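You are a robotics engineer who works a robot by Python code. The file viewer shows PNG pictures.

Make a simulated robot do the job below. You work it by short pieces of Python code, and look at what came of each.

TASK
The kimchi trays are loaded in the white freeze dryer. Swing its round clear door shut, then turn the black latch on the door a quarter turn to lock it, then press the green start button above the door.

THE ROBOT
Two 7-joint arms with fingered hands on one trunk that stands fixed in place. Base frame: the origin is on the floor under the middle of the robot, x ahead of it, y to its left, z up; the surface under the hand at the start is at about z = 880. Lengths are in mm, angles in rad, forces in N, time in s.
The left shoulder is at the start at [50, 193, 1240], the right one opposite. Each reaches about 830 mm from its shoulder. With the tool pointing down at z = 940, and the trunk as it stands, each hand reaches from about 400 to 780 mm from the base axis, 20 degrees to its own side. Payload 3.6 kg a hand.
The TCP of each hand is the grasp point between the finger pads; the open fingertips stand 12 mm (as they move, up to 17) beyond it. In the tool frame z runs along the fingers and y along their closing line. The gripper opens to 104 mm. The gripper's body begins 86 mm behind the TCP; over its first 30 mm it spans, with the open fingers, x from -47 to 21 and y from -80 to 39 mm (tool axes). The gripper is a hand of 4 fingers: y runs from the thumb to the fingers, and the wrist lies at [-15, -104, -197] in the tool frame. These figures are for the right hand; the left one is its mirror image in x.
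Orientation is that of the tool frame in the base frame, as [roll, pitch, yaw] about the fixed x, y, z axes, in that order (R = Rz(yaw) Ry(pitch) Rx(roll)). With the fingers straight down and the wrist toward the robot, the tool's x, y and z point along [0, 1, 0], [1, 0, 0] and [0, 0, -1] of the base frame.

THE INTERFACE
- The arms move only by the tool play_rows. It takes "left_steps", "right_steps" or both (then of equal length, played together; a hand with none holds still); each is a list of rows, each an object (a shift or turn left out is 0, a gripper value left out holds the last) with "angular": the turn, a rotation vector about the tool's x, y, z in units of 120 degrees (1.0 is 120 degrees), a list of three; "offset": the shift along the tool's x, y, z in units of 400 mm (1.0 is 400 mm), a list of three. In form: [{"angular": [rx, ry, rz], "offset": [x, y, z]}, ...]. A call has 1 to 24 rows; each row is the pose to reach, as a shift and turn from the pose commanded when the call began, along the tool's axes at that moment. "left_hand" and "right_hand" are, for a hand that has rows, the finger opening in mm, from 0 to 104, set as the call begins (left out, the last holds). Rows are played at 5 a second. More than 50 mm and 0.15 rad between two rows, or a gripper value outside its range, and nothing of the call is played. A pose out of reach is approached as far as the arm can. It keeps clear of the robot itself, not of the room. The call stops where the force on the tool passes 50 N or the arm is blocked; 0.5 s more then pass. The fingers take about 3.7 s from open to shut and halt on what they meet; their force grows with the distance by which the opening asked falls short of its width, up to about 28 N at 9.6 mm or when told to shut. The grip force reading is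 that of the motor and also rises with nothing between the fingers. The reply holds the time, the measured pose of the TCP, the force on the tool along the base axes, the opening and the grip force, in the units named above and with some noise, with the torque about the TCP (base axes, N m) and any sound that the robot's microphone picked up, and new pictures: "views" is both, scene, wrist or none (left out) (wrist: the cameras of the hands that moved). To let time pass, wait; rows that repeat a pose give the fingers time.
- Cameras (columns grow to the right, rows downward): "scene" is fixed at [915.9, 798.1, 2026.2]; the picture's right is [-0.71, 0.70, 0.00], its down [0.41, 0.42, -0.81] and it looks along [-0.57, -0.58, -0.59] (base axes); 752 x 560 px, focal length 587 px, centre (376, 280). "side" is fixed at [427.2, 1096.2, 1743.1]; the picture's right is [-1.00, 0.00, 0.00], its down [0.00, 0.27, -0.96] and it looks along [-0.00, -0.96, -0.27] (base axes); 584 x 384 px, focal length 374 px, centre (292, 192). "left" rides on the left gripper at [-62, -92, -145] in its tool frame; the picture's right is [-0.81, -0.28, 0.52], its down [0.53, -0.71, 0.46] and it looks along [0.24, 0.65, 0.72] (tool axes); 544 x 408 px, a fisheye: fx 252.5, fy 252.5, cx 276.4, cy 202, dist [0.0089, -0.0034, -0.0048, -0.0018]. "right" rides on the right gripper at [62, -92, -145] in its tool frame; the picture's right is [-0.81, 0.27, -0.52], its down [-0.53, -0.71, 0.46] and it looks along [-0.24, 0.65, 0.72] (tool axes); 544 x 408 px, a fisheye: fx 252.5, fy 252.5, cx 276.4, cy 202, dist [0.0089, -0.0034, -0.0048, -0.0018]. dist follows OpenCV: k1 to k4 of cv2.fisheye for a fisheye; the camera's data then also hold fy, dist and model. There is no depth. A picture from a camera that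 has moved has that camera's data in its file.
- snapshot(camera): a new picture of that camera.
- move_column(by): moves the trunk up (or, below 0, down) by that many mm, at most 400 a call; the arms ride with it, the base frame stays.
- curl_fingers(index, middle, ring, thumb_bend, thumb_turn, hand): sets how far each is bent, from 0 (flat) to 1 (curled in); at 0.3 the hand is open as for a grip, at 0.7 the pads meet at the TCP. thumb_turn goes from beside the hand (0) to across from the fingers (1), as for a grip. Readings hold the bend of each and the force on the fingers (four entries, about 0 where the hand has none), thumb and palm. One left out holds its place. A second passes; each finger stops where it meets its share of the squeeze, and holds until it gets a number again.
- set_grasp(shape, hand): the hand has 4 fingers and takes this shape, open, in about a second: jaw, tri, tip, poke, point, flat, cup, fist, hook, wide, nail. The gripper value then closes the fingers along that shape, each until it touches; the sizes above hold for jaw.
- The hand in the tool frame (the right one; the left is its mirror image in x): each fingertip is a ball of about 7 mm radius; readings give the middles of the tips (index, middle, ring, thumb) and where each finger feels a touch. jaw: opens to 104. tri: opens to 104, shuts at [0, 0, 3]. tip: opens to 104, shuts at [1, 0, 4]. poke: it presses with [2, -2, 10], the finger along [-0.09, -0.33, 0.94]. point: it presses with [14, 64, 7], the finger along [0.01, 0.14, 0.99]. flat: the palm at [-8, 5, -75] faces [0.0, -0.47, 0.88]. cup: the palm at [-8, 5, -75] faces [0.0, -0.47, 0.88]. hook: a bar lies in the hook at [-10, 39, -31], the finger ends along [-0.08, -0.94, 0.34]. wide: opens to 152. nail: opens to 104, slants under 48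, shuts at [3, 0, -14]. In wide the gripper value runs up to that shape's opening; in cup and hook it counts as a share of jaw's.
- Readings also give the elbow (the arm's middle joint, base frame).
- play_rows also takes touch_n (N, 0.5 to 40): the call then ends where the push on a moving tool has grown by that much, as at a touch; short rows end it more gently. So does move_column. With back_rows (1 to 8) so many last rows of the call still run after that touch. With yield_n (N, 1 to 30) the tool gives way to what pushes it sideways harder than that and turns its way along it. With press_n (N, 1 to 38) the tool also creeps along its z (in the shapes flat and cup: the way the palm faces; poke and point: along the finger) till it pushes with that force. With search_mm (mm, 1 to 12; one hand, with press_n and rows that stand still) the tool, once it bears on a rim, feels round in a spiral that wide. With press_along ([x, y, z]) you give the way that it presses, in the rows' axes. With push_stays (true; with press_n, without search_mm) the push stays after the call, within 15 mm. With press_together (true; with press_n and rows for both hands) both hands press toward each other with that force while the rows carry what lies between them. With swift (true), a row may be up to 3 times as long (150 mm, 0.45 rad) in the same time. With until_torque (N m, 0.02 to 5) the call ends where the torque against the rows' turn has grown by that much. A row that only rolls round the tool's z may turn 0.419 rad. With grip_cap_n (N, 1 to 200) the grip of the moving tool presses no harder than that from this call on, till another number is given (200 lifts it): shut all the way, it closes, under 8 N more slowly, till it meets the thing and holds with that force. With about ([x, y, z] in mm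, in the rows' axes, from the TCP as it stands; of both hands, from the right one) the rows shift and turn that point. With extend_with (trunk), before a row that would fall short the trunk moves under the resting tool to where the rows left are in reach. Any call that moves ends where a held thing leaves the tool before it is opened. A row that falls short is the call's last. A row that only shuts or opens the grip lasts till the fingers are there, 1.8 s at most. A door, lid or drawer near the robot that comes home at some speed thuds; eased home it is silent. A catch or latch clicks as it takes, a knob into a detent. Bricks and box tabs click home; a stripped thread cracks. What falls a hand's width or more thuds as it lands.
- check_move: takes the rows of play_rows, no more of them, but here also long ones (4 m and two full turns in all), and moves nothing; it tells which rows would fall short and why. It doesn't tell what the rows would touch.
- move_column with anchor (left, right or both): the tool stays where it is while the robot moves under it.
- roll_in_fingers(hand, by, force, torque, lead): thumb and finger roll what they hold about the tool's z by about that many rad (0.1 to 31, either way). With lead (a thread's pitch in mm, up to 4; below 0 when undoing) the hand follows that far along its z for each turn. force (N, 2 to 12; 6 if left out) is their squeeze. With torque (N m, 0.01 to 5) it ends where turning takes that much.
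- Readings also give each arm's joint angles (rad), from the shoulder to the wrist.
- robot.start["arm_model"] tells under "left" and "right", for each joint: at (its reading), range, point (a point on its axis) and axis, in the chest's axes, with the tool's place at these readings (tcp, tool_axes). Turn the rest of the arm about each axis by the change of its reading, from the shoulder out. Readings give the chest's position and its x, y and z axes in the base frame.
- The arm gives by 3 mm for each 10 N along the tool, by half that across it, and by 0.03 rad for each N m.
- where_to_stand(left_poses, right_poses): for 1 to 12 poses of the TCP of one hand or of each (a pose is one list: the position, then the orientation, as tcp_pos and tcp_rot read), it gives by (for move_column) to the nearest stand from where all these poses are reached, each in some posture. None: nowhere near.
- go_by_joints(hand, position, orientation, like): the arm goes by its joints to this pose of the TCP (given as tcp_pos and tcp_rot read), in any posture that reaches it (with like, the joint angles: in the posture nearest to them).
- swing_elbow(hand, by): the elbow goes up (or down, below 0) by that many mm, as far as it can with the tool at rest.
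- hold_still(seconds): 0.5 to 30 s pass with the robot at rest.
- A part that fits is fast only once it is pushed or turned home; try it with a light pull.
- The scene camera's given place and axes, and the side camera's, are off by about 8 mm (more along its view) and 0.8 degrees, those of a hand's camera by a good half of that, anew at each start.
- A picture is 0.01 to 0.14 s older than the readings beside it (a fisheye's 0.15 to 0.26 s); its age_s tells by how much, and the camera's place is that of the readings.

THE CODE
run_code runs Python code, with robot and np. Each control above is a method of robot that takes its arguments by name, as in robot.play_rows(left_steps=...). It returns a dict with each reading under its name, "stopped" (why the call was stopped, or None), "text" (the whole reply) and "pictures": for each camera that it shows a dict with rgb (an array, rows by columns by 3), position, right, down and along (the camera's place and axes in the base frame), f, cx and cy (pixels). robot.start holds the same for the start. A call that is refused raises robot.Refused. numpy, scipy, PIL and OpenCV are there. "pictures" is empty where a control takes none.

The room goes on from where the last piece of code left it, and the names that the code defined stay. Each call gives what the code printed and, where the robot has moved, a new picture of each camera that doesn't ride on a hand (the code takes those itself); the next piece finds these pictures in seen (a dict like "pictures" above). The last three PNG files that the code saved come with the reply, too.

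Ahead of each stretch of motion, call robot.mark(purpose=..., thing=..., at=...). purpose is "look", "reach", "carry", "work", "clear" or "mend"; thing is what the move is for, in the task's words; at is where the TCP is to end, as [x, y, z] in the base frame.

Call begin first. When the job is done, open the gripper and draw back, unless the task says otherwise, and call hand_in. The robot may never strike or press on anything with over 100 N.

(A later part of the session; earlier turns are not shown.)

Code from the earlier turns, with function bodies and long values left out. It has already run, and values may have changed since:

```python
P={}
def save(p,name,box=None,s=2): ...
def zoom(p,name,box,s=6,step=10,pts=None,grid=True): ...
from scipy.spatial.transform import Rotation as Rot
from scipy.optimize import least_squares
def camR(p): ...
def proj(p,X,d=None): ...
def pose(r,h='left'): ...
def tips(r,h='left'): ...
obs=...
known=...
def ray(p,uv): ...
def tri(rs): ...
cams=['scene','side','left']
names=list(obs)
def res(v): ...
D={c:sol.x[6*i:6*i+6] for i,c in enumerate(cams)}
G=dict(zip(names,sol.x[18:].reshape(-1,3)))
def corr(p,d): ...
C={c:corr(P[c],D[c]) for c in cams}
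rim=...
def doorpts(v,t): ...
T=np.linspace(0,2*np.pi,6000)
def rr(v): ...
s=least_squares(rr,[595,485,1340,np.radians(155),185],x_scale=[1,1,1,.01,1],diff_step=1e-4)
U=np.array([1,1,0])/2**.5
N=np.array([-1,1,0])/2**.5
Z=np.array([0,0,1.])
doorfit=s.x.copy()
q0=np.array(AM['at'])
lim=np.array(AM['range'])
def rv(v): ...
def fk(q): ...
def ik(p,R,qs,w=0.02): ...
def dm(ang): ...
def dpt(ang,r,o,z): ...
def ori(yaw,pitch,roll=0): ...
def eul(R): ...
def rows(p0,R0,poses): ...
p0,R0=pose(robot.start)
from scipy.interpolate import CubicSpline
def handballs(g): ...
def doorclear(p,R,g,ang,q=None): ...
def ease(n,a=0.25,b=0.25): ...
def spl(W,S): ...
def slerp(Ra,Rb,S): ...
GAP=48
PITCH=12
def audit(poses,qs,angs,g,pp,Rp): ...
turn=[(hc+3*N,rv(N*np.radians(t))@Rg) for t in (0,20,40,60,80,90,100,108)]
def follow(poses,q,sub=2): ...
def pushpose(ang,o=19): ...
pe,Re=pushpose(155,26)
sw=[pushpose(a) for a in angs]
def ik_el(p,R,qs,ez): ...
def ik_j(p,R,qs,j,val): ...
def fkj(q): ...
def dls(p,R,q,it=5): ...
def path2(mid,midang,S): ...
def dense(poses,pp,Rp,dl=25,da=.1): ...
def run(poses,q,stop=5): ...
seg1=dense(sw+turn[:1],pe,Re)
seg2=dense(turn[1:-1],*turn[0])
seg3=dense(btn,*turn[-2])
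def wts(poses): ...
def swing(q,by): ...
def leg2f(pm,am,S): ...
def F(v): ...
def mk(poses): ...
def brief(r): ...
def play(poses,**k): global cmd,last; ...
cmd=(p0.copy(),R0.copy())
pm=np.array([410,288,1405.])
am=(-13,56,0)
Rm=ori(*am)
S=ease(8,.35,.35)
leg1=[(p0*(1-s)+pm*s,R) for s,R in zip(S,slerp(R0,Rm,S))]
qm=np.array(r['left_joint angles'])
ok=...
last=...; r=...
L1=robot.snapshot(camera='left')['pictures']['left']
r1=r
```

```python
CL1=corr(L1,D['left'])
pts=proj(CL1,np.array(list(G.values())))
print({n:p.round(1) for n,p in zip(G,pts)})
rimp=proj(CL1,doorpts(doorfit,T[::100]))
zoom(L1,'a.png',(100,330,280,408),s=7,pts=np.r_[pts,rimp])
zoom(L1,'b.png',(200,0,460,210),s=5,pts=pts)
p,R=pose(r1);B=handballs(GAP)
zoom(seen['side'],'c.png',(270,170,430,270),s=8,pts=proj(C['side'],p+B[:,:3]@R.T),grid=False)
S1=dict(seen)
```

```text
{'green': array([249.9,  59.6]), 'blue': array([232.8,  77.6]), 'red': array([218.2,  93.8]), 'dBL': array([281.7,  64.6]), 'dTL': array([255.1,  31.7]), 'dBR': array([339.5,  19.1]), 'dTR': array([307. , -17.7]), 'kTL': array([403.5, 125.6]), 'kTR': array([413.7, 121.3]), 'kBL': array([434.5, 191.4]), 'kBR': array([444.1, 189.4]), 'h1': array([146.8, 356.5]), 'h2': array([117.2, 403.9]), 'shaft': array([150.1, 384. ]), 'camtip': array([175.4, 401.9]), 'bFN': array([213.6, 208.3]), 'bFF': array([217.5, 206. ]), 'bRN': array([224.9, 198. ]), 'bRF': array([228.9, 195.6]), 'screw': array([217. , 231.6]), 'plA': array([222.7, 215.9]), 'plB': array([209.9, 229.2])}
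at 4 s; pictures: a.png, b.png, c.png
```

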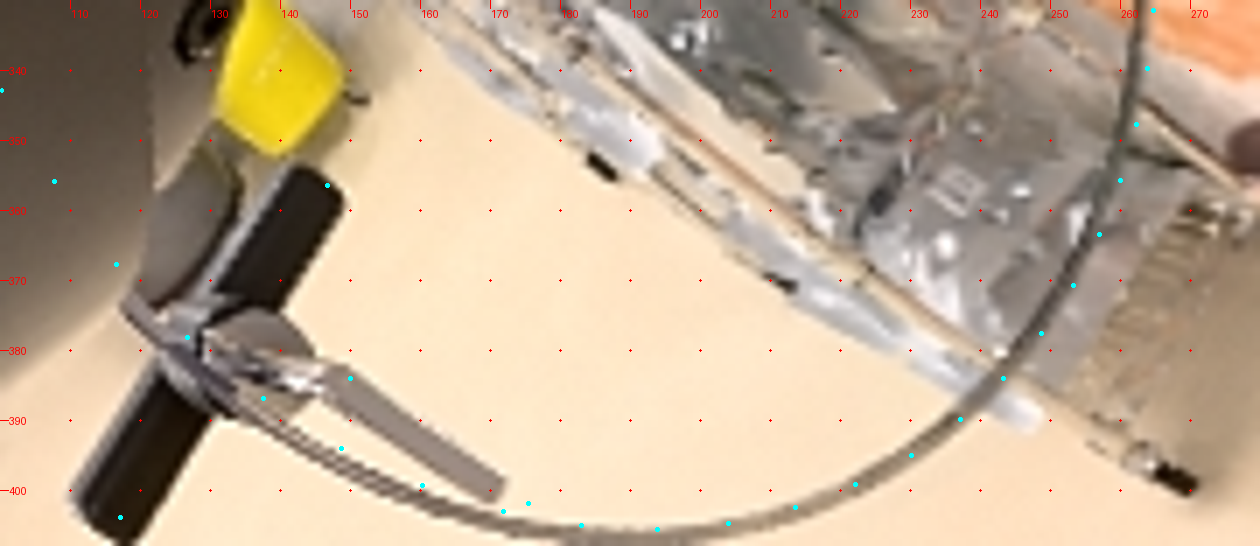

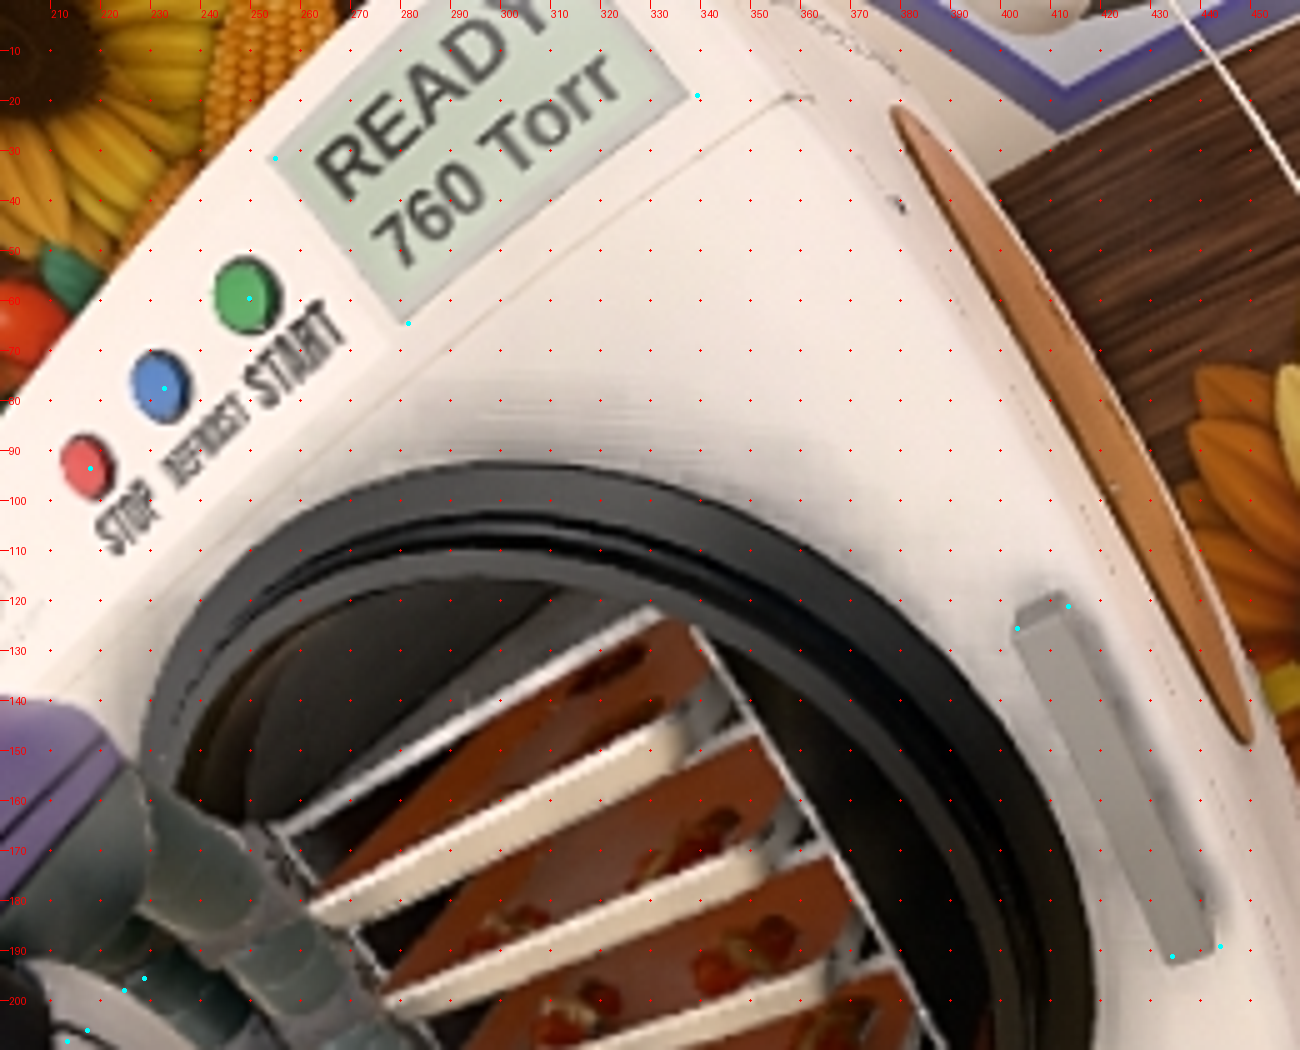

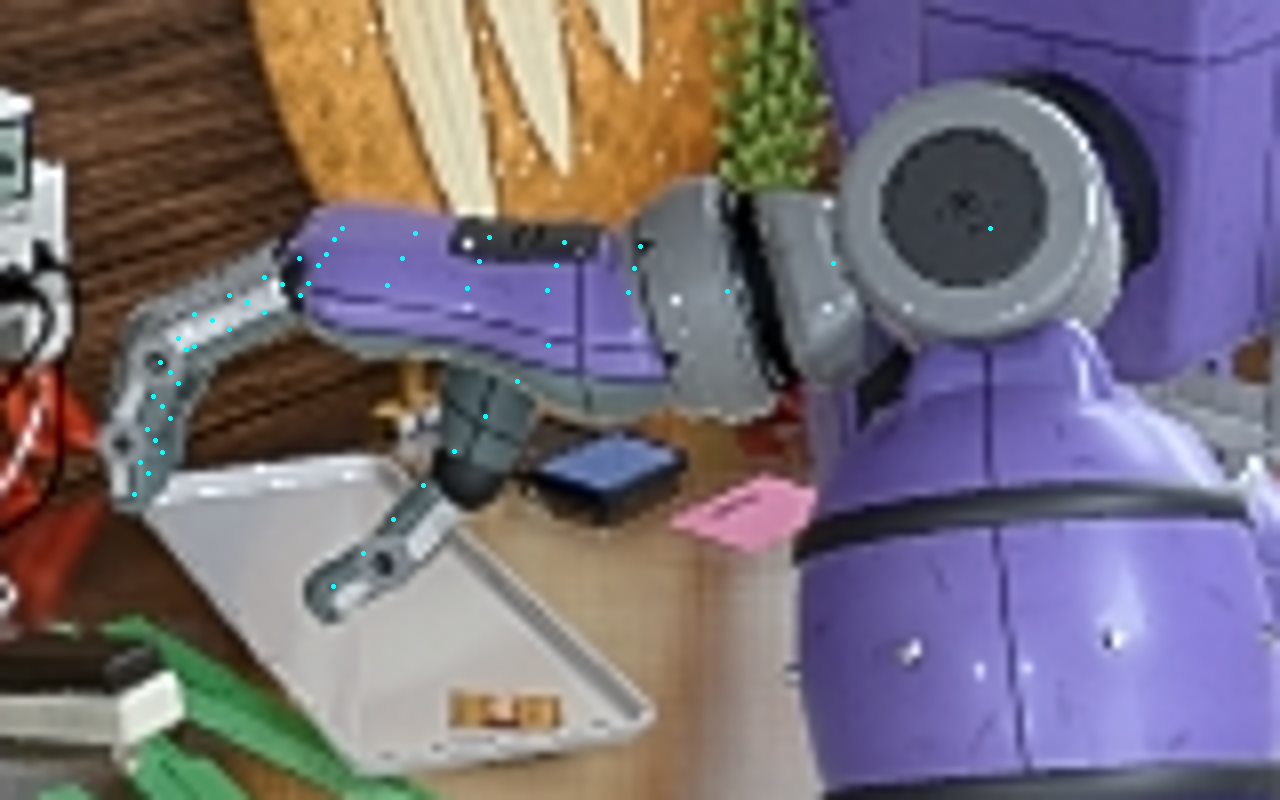

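```python
P['L1']=L1;camof=lambda c:'left' if c[0] in 'Ll' else c
for n,uv in dict(green=(248.4,59.1),blue=(231.2,77.2),red=(216.7,93.5),dBL=(280.3,65),dTL=(252.8,31.7),dBR=(338.2,19.2),kTL=(402.6,126.2),kTR=(412.5,122.5),kBL=(433.3,193),kBR=(443,190.7),h1=(144,356.5),h2=(114.7,403.3),shaft=(147.5,383.7),camtip=(171.5,400.3)).items(): obs[n]['L1']=uv
t1=tips(r1);known+=[(t1[3],'side',(311.5,244.3)),(t1[2],'side',(286.3,231.3)),(t1[0],'L1',(276,215.5)),(t1[1],'L1',(260,226))]
def BA():
    global D,G,C,names
    names=list(obs);X0=np.array([tri([ray(corr(P[c],D[camof(c)]),uv) for c,uv in obs[n].items()]) for n in names])
    def res(v):
        D={c:v[6*i:6*i+6] for i,c in enumerate(cams)};X=v[18:].reshape(-1,3);out=[]
        for n,x in zip(names,X):
            for c,uv in obs[n].items(): out+=list((proj(P[c],x,D[camof(c)])[0]-uv)/0.7)
        for x,c,uv in known: out+=list((proj(P[c],x,D[camof(c)])[0]-uv)/(1.2 if camof(c)!='left' else 2.5))
        for c in cams:
            s=1 if c!='left' else .55
            out+=list(D[c][:3]/(np.array([5,5,8])*s))+list(D[c][3:]/(0.009*s))
        G=dict(zip(names,X))
        out+=[(G['green'][2]-G['red'][2])/.5,(G['h1'][2]-G['h2'][2])/2,(G['dBL'][2]-G['dBR'][2])/.5]
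        out+=list((G['dBL']-G['dTL'])[:2]/.7)+list((G['kBL']-G['kTL'])[:2]/.7)
        return np.array(out)
    sol=least_squares(res,np.r_[np.concatenate([D[c] for c in cams]),X0.ravel()],loss='soft_l1',x_scale='jac')
    D={c:sol.x[6*i:6*i+6] for i,c in enumerate(cams)};G=dict(zip(names,sol.x[18:].reshape(-1,3)))
    C={c:corr(P[c],D[camof(c)]) for c in P}
    print(D,np.sqrt(np.mean(sol.fun**2)))
    for n in G: print(n,G[n].round(1),'u %.1f n %.1f'%(G[n]@U,G[n]@N+317))
BA()
rim['L1']=[(262.5,335),(259,354),(252,371),(243,384.5),(228,396),(210,404),(190,406.5),(170,404.3),(150,396)]
s=least_squares(rr,doorfit,x_scale=[1,1,1,.01,1],diff_step=1e-4);print(s.x,np.degrees(s.x[3]),np.std(s.fun));doorfit=s.x.copy()
blk=(G['bFN']+G['bFF'])/2-9.5*N;print('hinge',blk)
d,m=dm(np.degrees(s.x[3]))
for n,x in [('c',s.x[:3]),('h',(G['h1']+G['h2'])/2),('shaft',G['shaft'])]: print(n,(x-blk)@d,(x-blk)@m)
```

```text
Traceback (most recent call last):
  File "code25", line 25, in <module>
    BA()
    ~~^^
  File "code25", line 22, in BA
    C={c:corr(P[c],D[camof(c)]) for c in P}
                   ~^^^^^^^^^^
KeyError: 'right'
at 4 s; pictures: none, as the robot has not moved
```

```python
PR=P.pop('right')
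BA()
rim['L1']=[(262.5,335),(259,354),(252,371),(243,384.5),(228,396),(210,404),(190,406.5),(170,404.3),(150,396)]
s=least_squares(rr,doorfit,x_scale=[1,1,1,.01,1],diff_step=1e-4);print(s.x,np.degrees(s.x[3]),np.std(s.fun));doorfit=s.x.copy()
blk=(G['bFN']+G['bFF'])/2-9.5*N;print('hinge',blk)
d,m=dm(np.degrees(s.x[3]))
for n,x in [('c',s.x[:3]),('h',(G['h1']+G['h2'])/2),('shaft',G['shaft'])]: print(n,(x-blk)@d,(x-blk)@m)
```

```text
{'scene': array([  8.044,  -5.186, -15.219,   0.008,  -0.002,   0.009]), 'side': array([ 1.703, -4.375,  4.172,  0.008,  0.006,  0.005]), 'left': array([-1.935, -0.509, -6.401,  0.001, -0.002, -0.003])} 0.6380217848441289
green [ 624.   177.2 1590.3] u 566.5 n 1.0
blue [ 658.2  211.3 1590.2] u 614.8 n 1.0
red [ 692.3  245.4 1590.3] u 663.0 n 1.0
dBL [ 599.5  149.6 1550.2] u 529.7 n -1.1
dTL [ 599.5  149.7 1617.4] u 529.7 n -1.1
dBR [ 522.5   71.3 1550.2] u 419.9 n -2.0
dTR [ 522.2   71.9 1617.9] u 420.1 n -1.4
kTL [ 509.1   88.8 1392.4] u 422.8 n 19.8
kTR [ 498.9   78.4 1391.5] u 408.2 n 19.7
kBL [ 509.3   89.  1287. ] u 423.0 n 19.8
kBR [ 499.5   78.6 1285.1] u 408.8 n 19.4
h1 [ 505.1  577.1 1341.3] u 765.2 n 367.9
h2 [ 417.3  617.3 1341.4] u 731.5 n 458.4
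shaft [ 431.4  534.1 1342.1] u 682.7 n 389.6
camtip [ 431.7  536.4 1298.7] u 684.5 n 391.1
bFN [ 794.   404.8 1417.9] u 847.7 n 41.8
bFF [ 780.7  391.4 1418.1] u 828.7 n 41.7
bRN [ 823.8  375.1 1417.4] u 847.7 n -0.3
bRF [ 810.   361.7 1417.5] u 828.5 n -0.0
screw [ 764.3  425.4 1376.2] u 841.2 n 77.4
plA [ 805.8  402.4 1389.4] u 854.4 n 31.7
plB [ 751.9  430.5 1392.3] u 836.1 n 89.7
[ 607.695  490.149 1339.875    2.706  187.767] 155.04307808247358 0.578056448620031
hinge [ 794.039  391.387 1418.015]
c 210.6158598589709 10.915206242003268
h 388.6123394041869 46.147769289253894
shaft 388.9754678116464 -23.60555932220792
at 4 s; pictures: none, as the robot has not moved
```

```python
H=np.array([793.5,390.7,0]);itip=np.array([-6,30.7,3.7])
def pushpose(ang,o=19.5):
    f=np.clip((ang-155)/22,0,1);f=f*f*(3-2*f)
    R=ori(-35.5-9.5*f,PITCH);return dpt(ang,361,o,1279)-R@itip,R
pe,Re=pushpose(155,21)
from scipy.interpolate import PchipInterpolator
W=np.array([np.r_[pm,am],np.r_[dpt(155,440,-45,1256),-33,PITCH+3,0],np.r_[dpt(155,412,34,1250),-35.5,PITCH,0],np.r_[pushpose(155,33)[0]+6*dm(155)[0],-35.5,PITCH,0],np.r_[pe,-35.5,PITCH,0]])
sc=np.array([1,1,1,2,2,2.]);k=np.r_[0,np.cumsum(np.linalg.norm(np.diff(W*sc,axis=0),axis=1)**.6)];k/=k[-1]
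S=ease(20,.2,.15)
Y=np.c_[CubicSpline(k,W[:,:2],bc_type='natural')(S),PchipInterpolator(k,W[:,2:])(S)]
leg2=[(y[:3],ori(*y[3:])) for y in Y]
audit(leg2,np.array(last['left_joint angles']),155,GAP,*cmd)
ck=robot.check_move(left_steps=mk(leg2))['text'];print(ck)
cl=np.min([doorclear(p,R,GAP,155) for p,R in leg2[:-4]],0);print(cl)
if ck.startswith('every') and cl.min()>=10:
    robot.mark(purpose='reach',thing='round clear door',at=F(pe))
    r=play(leg2,views='wrist')
    L2=robot.snapshot(camera='left')['pictures']['left'];r2=r
    save(L2,'left.png',s=2)
```

```text
[ 409.  292. 1402.] step 5 0.018 e 0.0 [ 1.75  1.16 -0.15  2.09  1.41 -1.65  0.5 ] D 351.0 [197. 210. 183. 185. 201.]
[ 405.  304. 1391.] step 16 0.053 e 0.0 [ 1.53  1.18  0.07  2.13  1.42 -1.6   0.45] D 342.0 [189. 217. 190. 192. 213.]
[ 399.  323. 1375.] step 26 0.085 e 0.0 [ 1.28  1.04  0.4   2.17  1.39 -1.65  0.32] D 331.0 [174. 217. 182. 183. 232.]
[ 390.  351. 1353.] step 36 0.112 e 0.0 [ 1.12  0.87  0.69  2.19  1.4  -1.68  0.13] D 328.0 [153. 208. 152. 153. 258.]
[ 382.  381. 1330.] step 39 0.118 e 0.0 [ 1.03  0.72  0.89  2.15  1.46 -1.7  -0.08] D 338.0 [129. 180. 119. 121. 288.]
[ 375.  411. 1309.] step 37 0.106 e 0.0 [ 0.99  0.63  1.04  2.06  1.53 -1.72 -0.25] D 359.0 [106. 148.  91.  92. 316.]
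[ 370.  440. 1292.] step 34 0.093 e 0.0 [ 0.98  0.59  1.14  1.94  1.6  -1.74 -0.4 ] D 387.0 [ 84. 122.  68.  69. 343.]
[ 367.  468. 1277.] step 32 0.079 e 0.0 [ 0.99  0.58  1.2   1.81  1.65 -1.77 -0.52] D 418.0 [ 66. 100.  51.  50. 366.]
[ 367.  495. 1266.] step 29 0.063 e 0.0 [ 1.    0.6   1.24  1.66  1.69 -1.79 -0.63] D 449.0 [ 49.  79.  43.  33. 386.]
[ 371.  520. 1259.] step 26 0.047 e 0.0 [ 1.02  0.65  1.25  1.5   1.7  -1.81 -0.72] D 479.0 [ 36.  59.  44.  25. 396.]
[ 378.  543. 1255.] step 24 0.030 e 0.0 [ 1.04  0.7   1.24  1.34  1.71 -1.82 -0.81] D 507.0 [ 31.  40.  48.  28. 407.]
[ 390.  563. 1253.] step 24 0.024 e 0.0 [ 1.08  0.77  1.21  1.17  1.7  -1.82 -0.9 ] D 533.0 [ 30.  26.  49.  32. 419.]
[ 404.  580. 1251.] step 22 0.020 e 0.0 [ 1.13  0.83  1.16  0.99  1.69 -1.82 -1.01] D 556.0 [ 27.  21.  46.  32. 423.]
[ 421.  591. 1250.] step 20 0.013 e 0.0 [ 1.2   0.89  1.09  0.81  1.68 -1.82 -1.11] D 575.0 [ 21.  19.  42.  38. 420.]
[ 440.  596. 1250.] step 19 0.003 e 0.0 [ 1.28  0.93  1.02  0.66  1.65 -1.8  -1.2 ] D 587.0 [ 15.  19.  36.  45. 410.]
[ 457.  595. 1250.] step 18 0.000 e 0.0 [ 1.34  0.94  0.96  0.58  1.63 -1.78 -1.26] D 592.0 [ 16.  19.  26.  49. 397.]
[ 469.  588. 1250.] step 14 0.000 e 0.0 [ 1.35  0.91  0.95  0.6   1.62 -1.76 -1.26] D 591.0 [ 15.  19.  18.  48. 384.]
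[ 472.  580. 1250.] step 8 0.000 e 0.0 [ 1.32  0.87  0.97  0.69  1.63 -1.75 -1.22] D 585.0 [  8.  19.  15.  41. 376.]
[ 471.  575. 1250.] step 5 0.000 e 0.0 [ 1.29  0.84  0.99  0.75  1.63 -1.75 -1.19] D 580.0 [  3.  19.  15.  36. 373.]
[ 471.  573. 1250.] step 2 0.000 e 0.0 [ 1.28  0.83  1.    0.77  1.63 -1.75 -1.18] D 578.0 [  2.  19.  15.  35. 372.]
every row is in reach
left fingertips at the last pose, as now bent (base frame): [[476.0, 562.0, 1280.0], [486.0, 576.0, 1280.0], [492.0, 591.0, 1282.0], [468.0, 575.0, 1218.0]]
[ 15.  19.  26.  25. 201.]
stopped: None | err [1.1 0.8 0.5] [-0.002 -0.    -0.   ]
clock: 8.0
left_tcp_pos: [471.6, 573.8, 1250.2]
left_tcp_rot: [1.779, 0.001, 0.951]
left_ft_force: [0.6, 0.3, 0.5]
left_torque: [-0.02, 0.0, 0.0]
left_finger_gap: 47.4
left_grasp_force: 0.0
left_shape: jaw
left_bend: [0.52, 0.51, 0.51, 0.52, 1.0]
left_finger forces: [0.1, 0.0, 0.1, 0.0, 0.0, 0.1]
left_fingertips: [[-6.1, 30.7, 3.7], [10.6, 31.0, 4.2], [26.8, 32.6, 0.8], [-0.3, -32.6, 3.0]]
left_joint angles: [1.234, 0.867, 0.911, 0.756, 1.752, -1.696, -1.187]
left_elbow: [203.7, 445.2, 1132.9]
left joints allow a turn about the tool's z of: [0.175, -3.316]
trunk travel left (down, up): [-467.0, 69.0]
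chest position: [32.2, 0.5, 1246.6]
chest axes: [[0.9341, 0.0, -0.3571], [0.0, 1.0, 0.0], [0.3571, 0.0, 0.9341]]
at 8 s; pictures: scene, side, left.png
```

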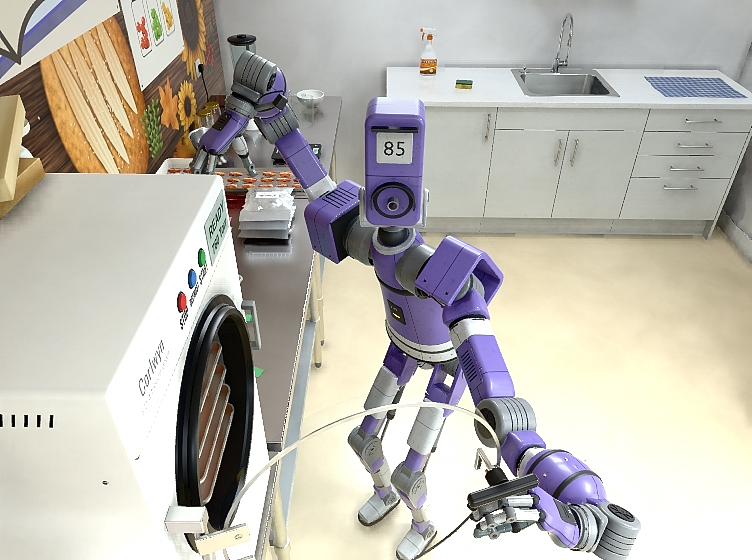

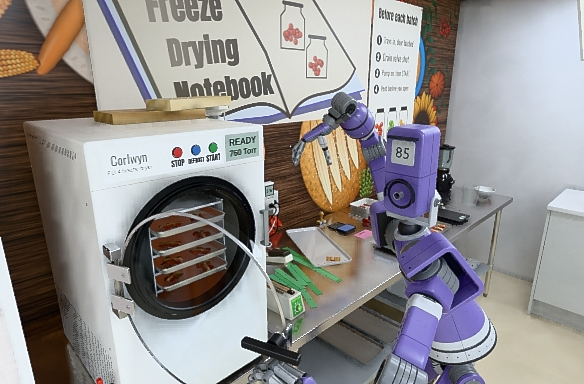

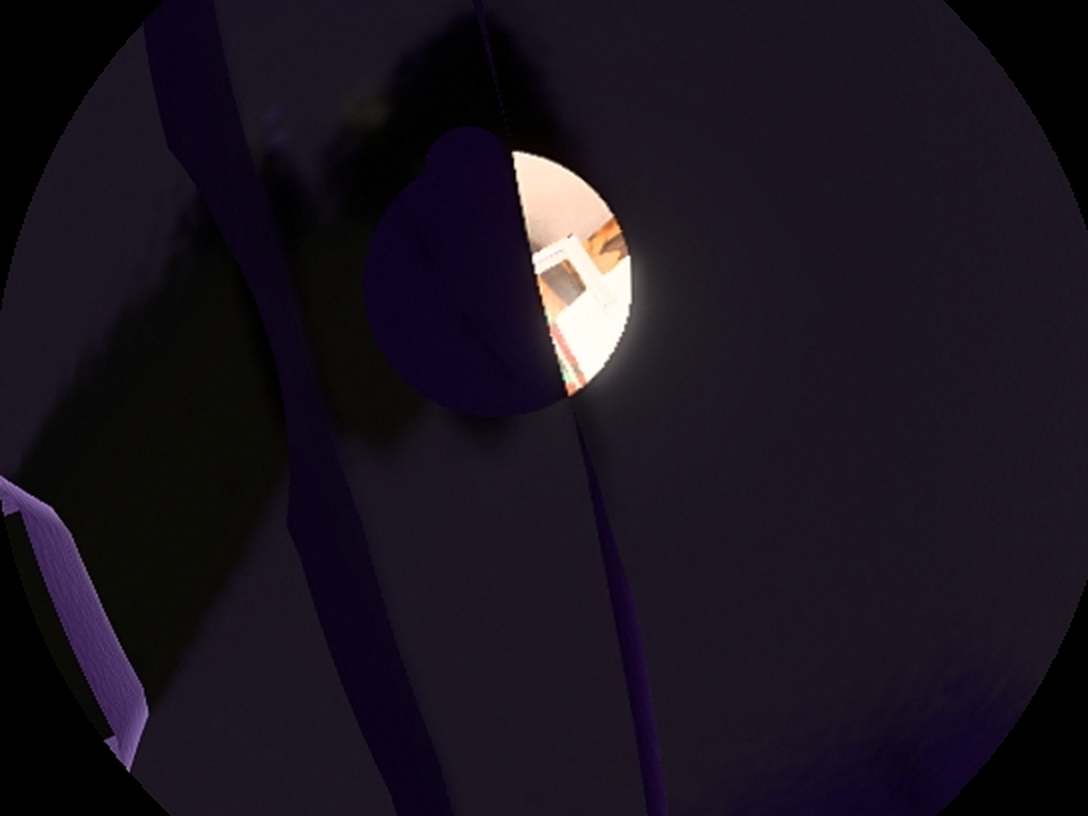

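```python
A=155+58*ease(24,.25,.4)
swp=[pushpose(a) for a in A]
ck=robot.check_move(left_steps=mk(swp))['text'];print(ck)
assert ck.startswith('every')
robot.mark(purpose='work',thing='round clear door',at=F(pushpose(225)[0]))
r=play(swp)
L3=robot.snapshot(camera='left')['pictures']['left'];r3=r
save(L3,'left.png',s=2)
```

```text
every row is in reach
left fingertips at the last pose, as now bent (base frame): [[481.0, 210.0, 1279.0], [493.0, 222.0, 1279.0], [501.0, 236.0, 1281.0], [475.0, 225.0, 1218.0]]
stopped: None | err [ 0.2 -0.8  0.3] [ 0.005 -0.001  0.002]
clock: 13.1
left_tcp_pos: [477.5, 221.0, 1250.0]
left_tcp_rot: [1.783, -0.004, 0.787]
left_ft_force: [0.8, -0.2, 0.2]
left_torque: [-0.01, -0.02, 0.02]
left_finger_gap: 47.4
left_grasp_force: 0.1
left_shape: jaw
left_bend: [0.52, 0.51, 0.51, 0.52, 1.0]
left_finger forces: [0.0, 0.0, 0.1, 0.1, 0.0, 0.0]
left_fingertips: [[-6.1, 30.7, 3.7], [10.6, 31.0, 4.2], [26.8, 32.6, 0.8], [-0.3, -32.6, 3.0]]
left_joint angles: [0.716, 0.253, 0.536, 2.103, 1.695, -1.086, -0.686]
left_elbow: [172.9, 286.6, 970.0]
left joints allow a turn about the tool's z of: [2.967, -1.222]
trunk travel left (down, up): [-467.0, 69.0]
chest position: [31.9, 0.6, 1246.9]
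chest axes: [[0.9343, -0.0001, -0.3564], [0.0, 1.0, -0.0001], [0.3564, 0.0001, 0.9343]]
at 13 s; pictures: scene, side, left.png
```

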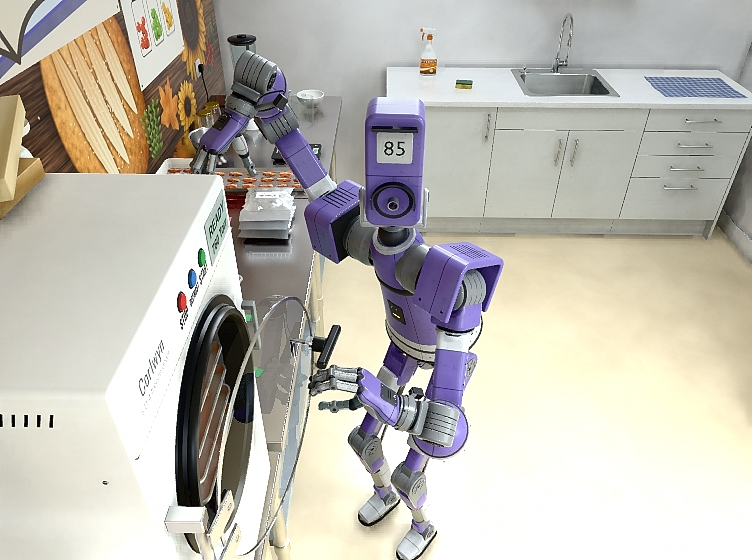

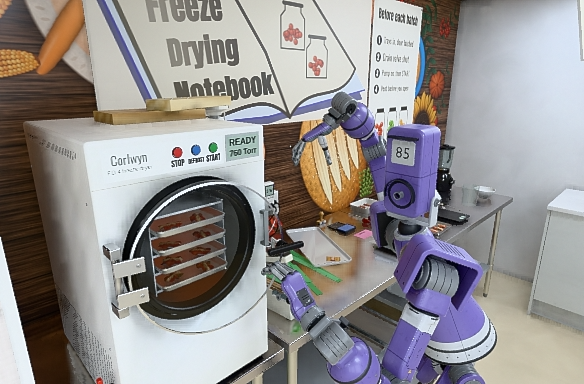

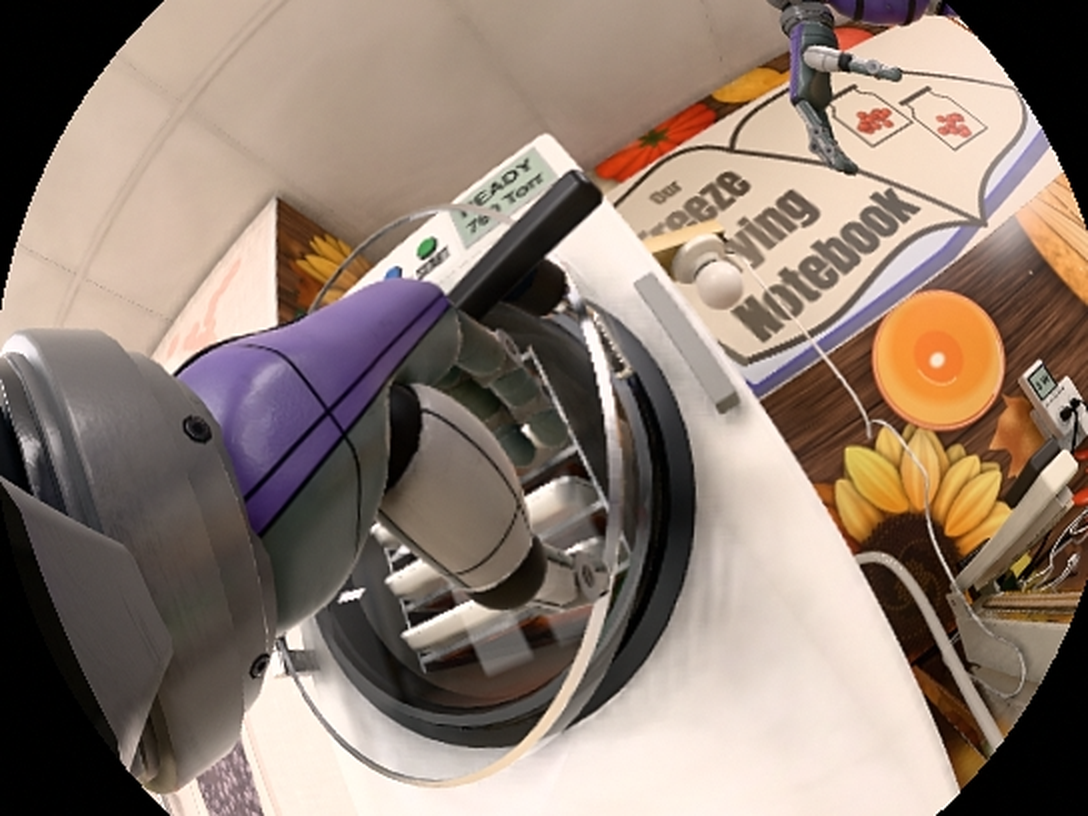

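```python
S3=dict(seen)
A=np.r_[np.linspace(213,223,14)[1:],223.6,224.1,224.5,224.85,225.2,225.55,225.9,226.25,226.6,226.95]
r=play([pushpose(a) for a in A],touch_n=7)
L4=robot.snapshot(camera='left')['pictures']['left'];r4=r
t=tips(r);print('tips u',t@U,'n',t@N+317)
save(L4,'left.png',s=2)
```

```text
stopped: stopped in row 21 (left hand): the force on the tool changed by as much as was asked; the commanded pose now lies on the row's line, as far along as the tool got | err [-8.1  8.9 -0.5] [-0.005 -0.008 -0.001]
clock: 17.8
left_tcp_pos: [521.9, 160.4, 1249.2]
left_tcp_rot: [1.771, -0.002, 0.784]
left_ft_force: [-2.7, 3.4, -0.3]
left_torque: [-0.07, -0.07, -0.01]
left_finger_gap: 46.9
left_grasp_force: 0.0
left_shape: jaw
left_bend: [0.52, 0.52, 0.51, 0.52, 1.0]
left_finger forces: [4.3, 0.0, 0.0, 0.0, 0.0, 0.0]
left_fingertips: [[-6.3, 29.8, 3.3], [10.6, 31.0, 4.2], [26.8, 32.6, 0.8], [-0.3, -32.6, 3.0]]
left_touch: [[-10.5, 32.2, 11.1], -, -, -]
left_joint angles: [0.768, 0.216, 0.304, 2.056, 1.564, -0.915, -0.717]
left_elbow: [198.5, 267.5, 972.8]
left joints allow a turn about the tool's z of: [3.142, -1.92]
trunk travel left (down, up): [-467.0, 69.0]
chest position: [31.5, 0.6, 1246.9]
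chest axes: [[0.9345, -0.0002, -0.3559], [0.0, 1.0, -0.0005], [0.3559, 0.0004, 0.9345]]
stopped in row 21 (left hand): the force on the tool changed by as much as was asked; the commanded pose now lies on the row's line, as far along as the tool got
tips u [476.089 492.985 509.185 482.229] n [52.229 51.085 54.076 64.924]
at 18 s; pictures: scene, side, left.png
```

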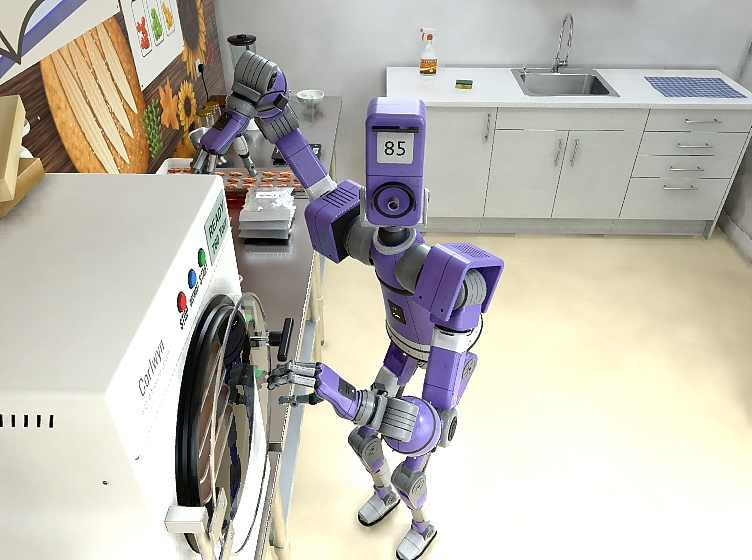

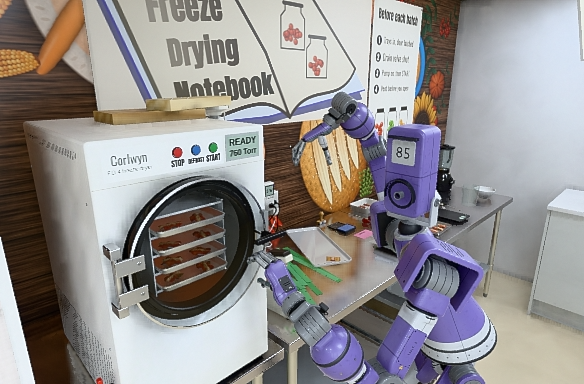

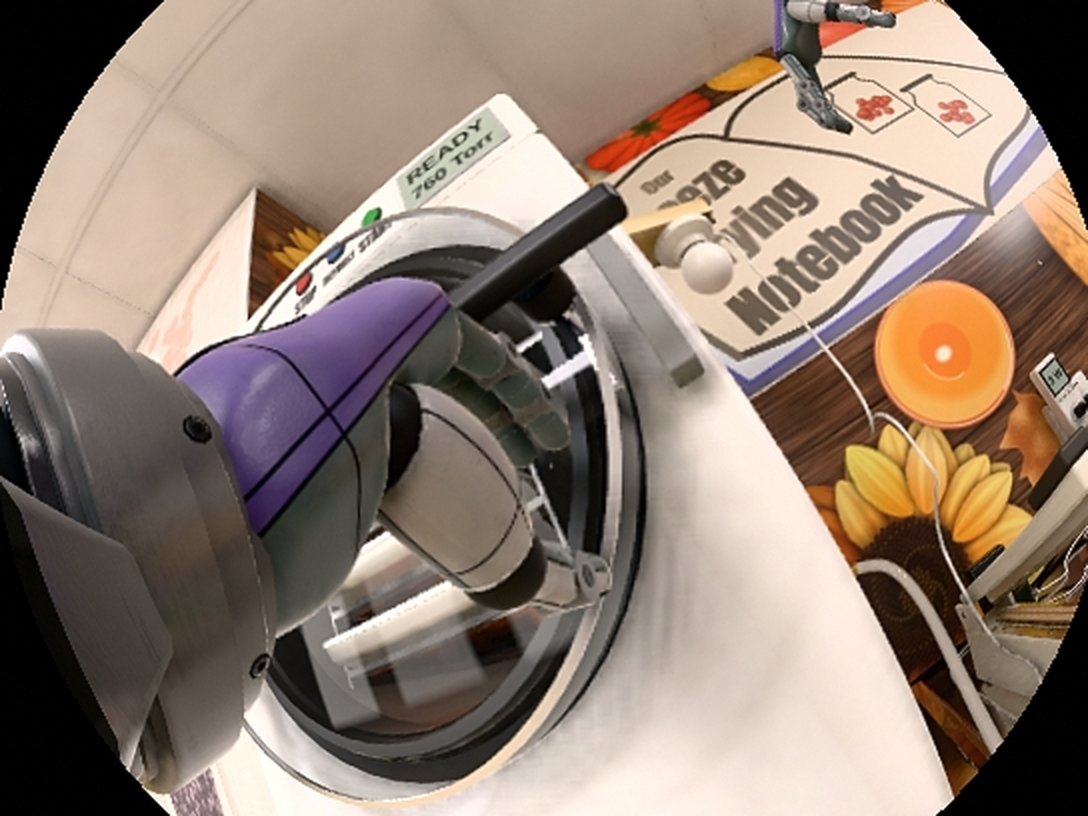

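```python
S4=dict(seen)
hc=dpt(225,387.5,45.5,1340.5)
hp=np.array([hc+50*U,hc,hc-50*U,hc-69*N,hc-69*N-44*Z])
print(hc,hc@U,hc@N+317)
zoom(S4['scene'],'a.png',(225,290,325,410),s=9,pts=proj(C['scene'],np.r_[hp,tips(r4)]))
zoom(S4['side'],'b.png',(235,200,305,290),s=12,pts=proj(C['side'],np.r_[hp,tips(r4)]))
L4b=dict(L4);L4b['rgb']=(255*(np.asarray(L4['rgb'])/255.)**.6)
zoom(L4b,'c.png',(210,75,370,235),s=7,pts=proj(corr(L4,D['left']),np.r_[hp,tips(r4),[G[k] for k in ('kTL','kBL','kBR')]]))
```

```text
[ 487.323  148.869 1340.5  ] 449.8558502811095 77.67738853805872
at 18 s; pictures: a.png, b.png, c.png
```

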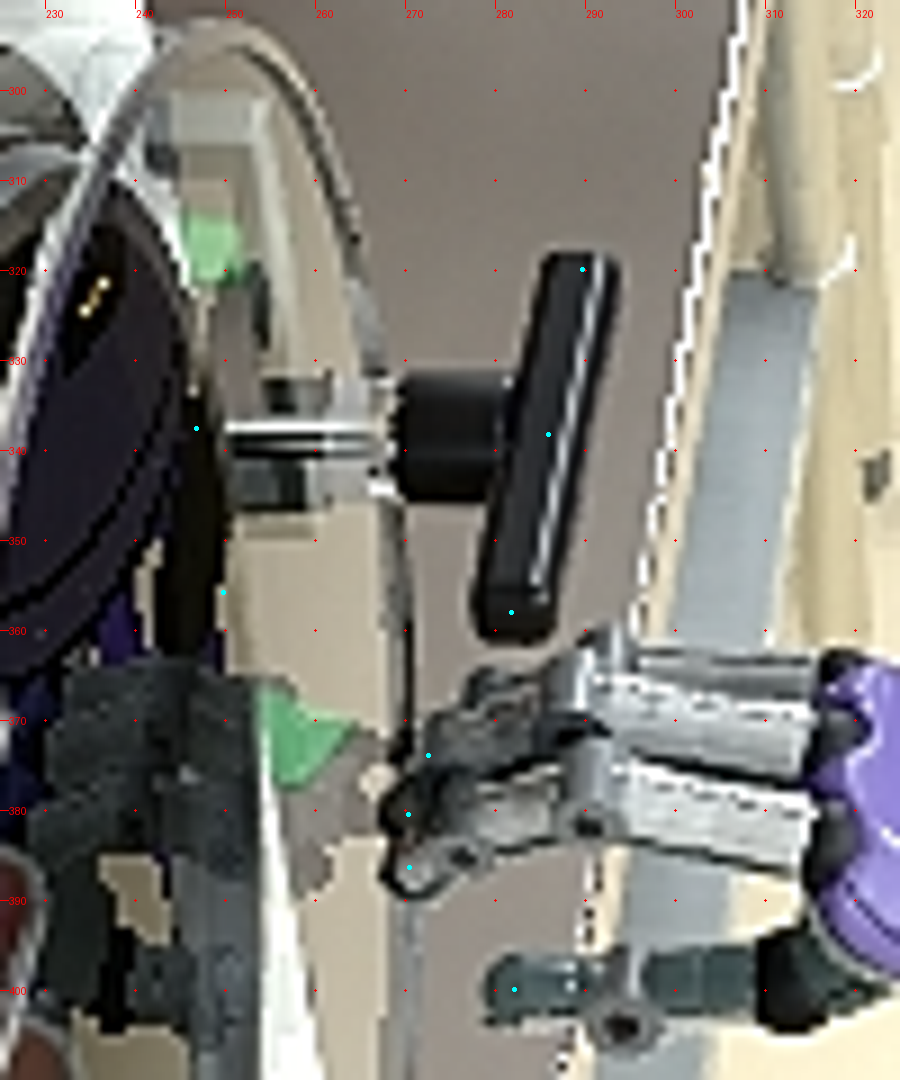

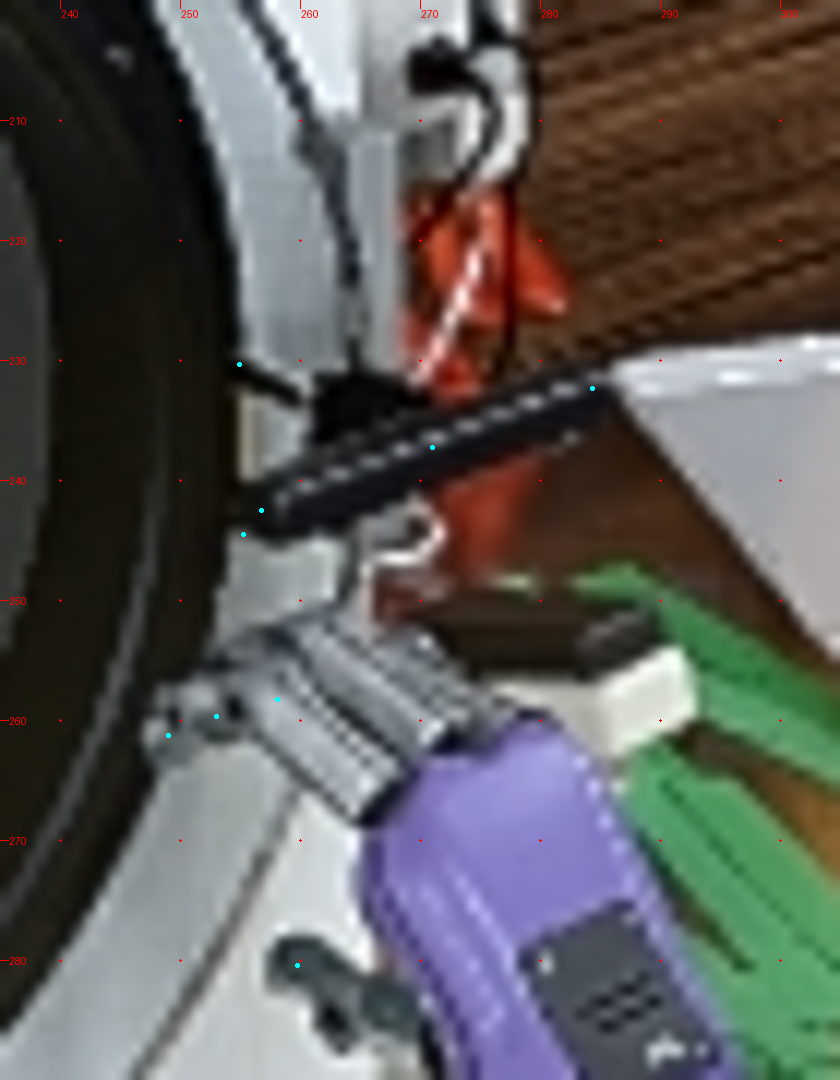

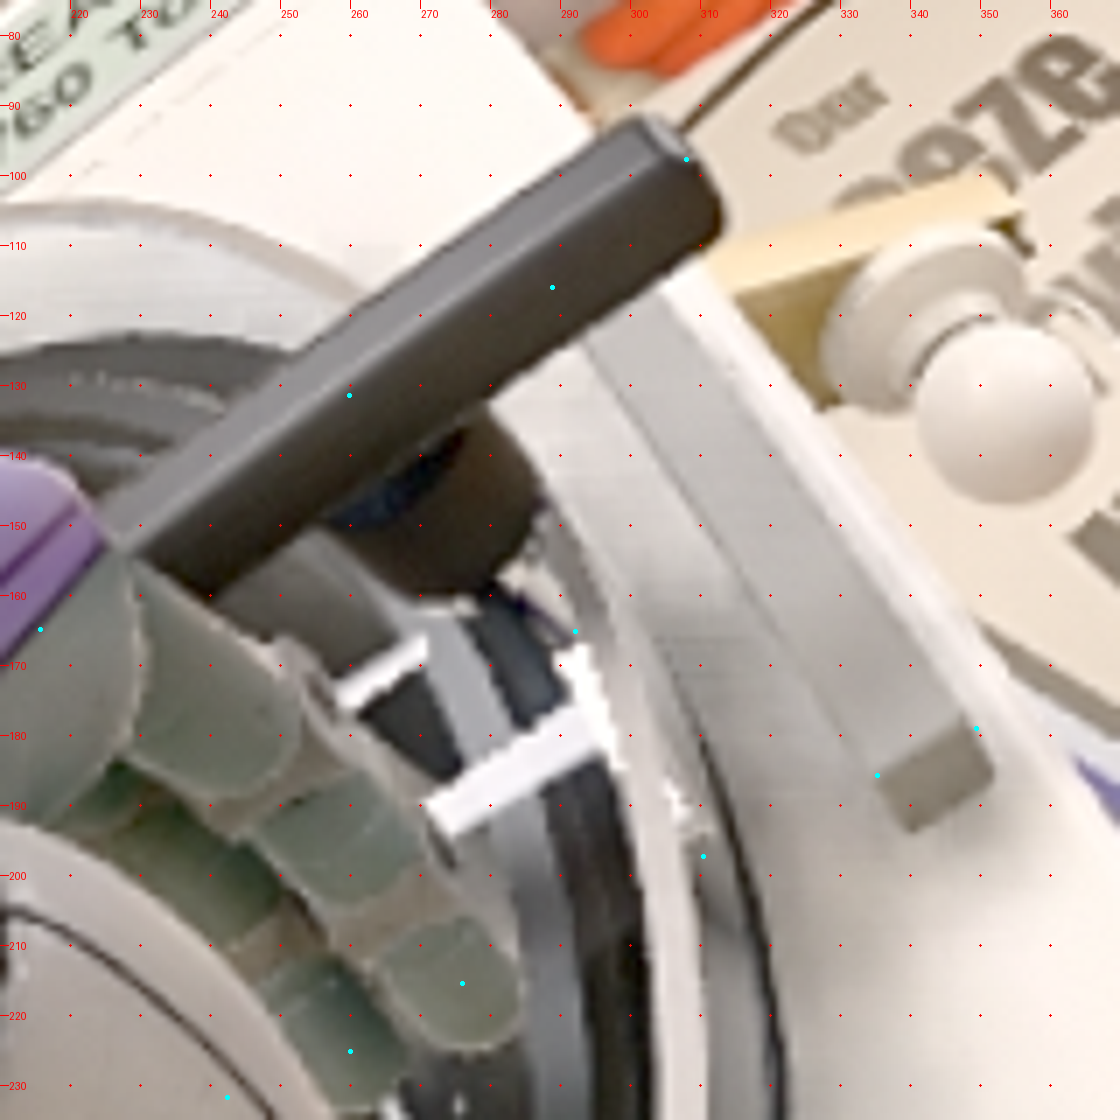

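```python
def unz(u,n,z): return u*U+(n-317)*N+z*Z
def tounz(p): p=np.array(p);return np.array([p@U,p@N+317,p@Z]).T.round(1)
pmeas=pose(r4)[0]
aa=np.linspace(223,227,401);pp=np.array([pushpose(a)[0] for a in aa]);i=np.argmin(np.linalg.norm(pp-pmeas,axis=1))
cmd=pushpose(aa[i]);print(aa[i],tounz(cmd[0]))
hc=unz(450,77.7,1339.6);GP=7
W=np.array([tounz(cmd[0]),[478,100,1254],[466,114,1288],[453,110,1327],[450,99,1340]])
S=ease(11,.3,.3)
pre=[(unz(*w),ori(-45,12+(GP-12)*s)) for w,s in zip(spl(W,S),S)]
audit(pre,np.array(last['left_joint angles']),225,GAP,*cmd)
pg=unz(450,81.5,1340);Rg=ori(-45,GP)
def turnpose(t,p=None,R=None):
    Q=rv(N*np.radians(t));return hc+Q@((pg if p is None else p)-hc),Q@(Rg if R is None else R)
ck=robot.check_move(left_steps=mk(pre+[turnpose(t) for t in (0,15,30,45,60,75,90,100)]))['text'];print(ck)
assert ck.startswith('every')
robot.mark(purpose='reach',thing='black latch',at=F(pg))
r=play(pre)
L5=robot.snapshot(camera='left')['pictures']['left'];r5=r
hp=np.array([hc+50*U,hc,hc-50*U])
zoom(L5,'left.png',(180,100,460,340),s=4,pts=proj(corr(L5,D['left']),np.r_[hp,tips(r5)]),step=20)
```

```text
225.05 [ 482.3   61.4 1249.7]
[ 519.  162. 1249.] step 3 0.002 e 0.0 [ 0.76  0.22  0.31  2.07  1.56 -0.92 -0.7 ] D 357.0 [ 4. 20. 25. 42. 48.]
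[ 512.  169. 1249.] step 9 0.005 e 0.0 [ 0.74  0.23  0.33  2.09  1.58 -0.93 -0.7 ] D 353.0 [14. 23. 32. 50. 58.]
[ 501.  178. 1250.] step 15 0.009 e 0.0 [ 0.72  0.24  0.37  2.11  1.61 -0.94 -0.7 ] D 347.0 [28. 32. 40. 64. 72.]
[ 489.  186. 1256.] step 16 0.011 e 0.0 [ 0.71  0.25  0.4   2.14  1.63 -0.95 -0.67] D 339.0 [43. 35. 43. 77. 87.]
[ 479.  188. 1271.] step 18 0.011 e 0.0 [ 0.72  0.27  0.42  2.18  1.62 -0.94 -0.61] D 330.0 [52. 29. 37. 85. 96.]
[ 472.  185. 1291.] step 21 0.011 e 0.0 [ 0.75  0.28  0.41  2.21  1.58 -0.93 -0.53] D 322.0 [55. 17. 32. 88. 99.]
[ 468.  181. 1310.] step 21 0.011 e 0.0 [ 0.79  0.3   0.4   2.24  1.53 -0.92 -0.45] D 315.0 [ 55.  15.  31.  88. 100.]
[ 467.  174. 1326.] step 17 0.011 e 0.0 [ 0.83  0.3   0.37  2.25  1.48 -0.91 -0.38] D 312.0 [52. 13. 28. 86. 96.]
[ 469.  169. 1335.] step 11 0.009 e 0.0 [ 0.86  0.3   0.35  2.25  1.45 -0.9  -0.36] D 312.0 [46. 14. 25. 82. 91.]
[ 472.  165. 1339.] step 6 0.005 e 0.0 [ 0.88  0.3   0.33  2.25  1.43 -0.89 -0.35] D 313.0 [42. 16. 23. 79. 87.]
[ 472.  164. 1340.] step 2 0.002 e 0.0 [ 0.88  0.29  0.33  2.25  1.43 -0.89 -0.34] D 313.0 [41. 17. 23. 79. 85.]
every row is in reach
left fingertips at the last pose, as now bent (base frame): [[512.0, 167.0, 1340.0], [511.0, 166.0, 1323.0], [507.0, 167.0, 1307.0], [463.0, 130.0, 1345.0]]
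stopped: None | err [ 2.4 -0.1 -1.2] [0.004 0.003 0.001]
clock: 20.4
left_tcp_pos: [474.7, 163.9, 1338.8]
left_tcp_rot: [1.698, -0.001, 0.786]
left_ft_force: [0.6, -1.0, 0.1]
left_torque: [0.01, 0.03, -0.02]
left_finger_gap: 47.1
left_grasp_force: 0.0
left_shape: jaw
left_bend: [0.51, 0.52, 0.51, 0.52, 1.0]
left_finger forces: [0.0, 0.0, 0.0, 0.0, 0.1, 0.1]
left_fingertips: [[-6.1, 30.0, 4.1], [10.6, 31.0, 4.2], [26.8, 32.6, 0.8], [-0.3, -32.6, 3.0]]
left_joint angles: [0.88, 0.304, 0.319, 2.244, 1.421, -0.883, -0.34]
left_elbow: [219.6, 297.1, 998.1]
left joints allow a turn about the tool's z of: [3.316, -0.873]
trunk travel left (down, up): [-467.0, 69.0]
chest position: [30.7, -0.0, 1247.8]
chest axes: [[0.9343, 0.0, -0.3565], [0.0, 1.0, 0.0], [0.3565, 0.0, 0.9343]]
at 20 s; pictures: scene, side, left.png
```

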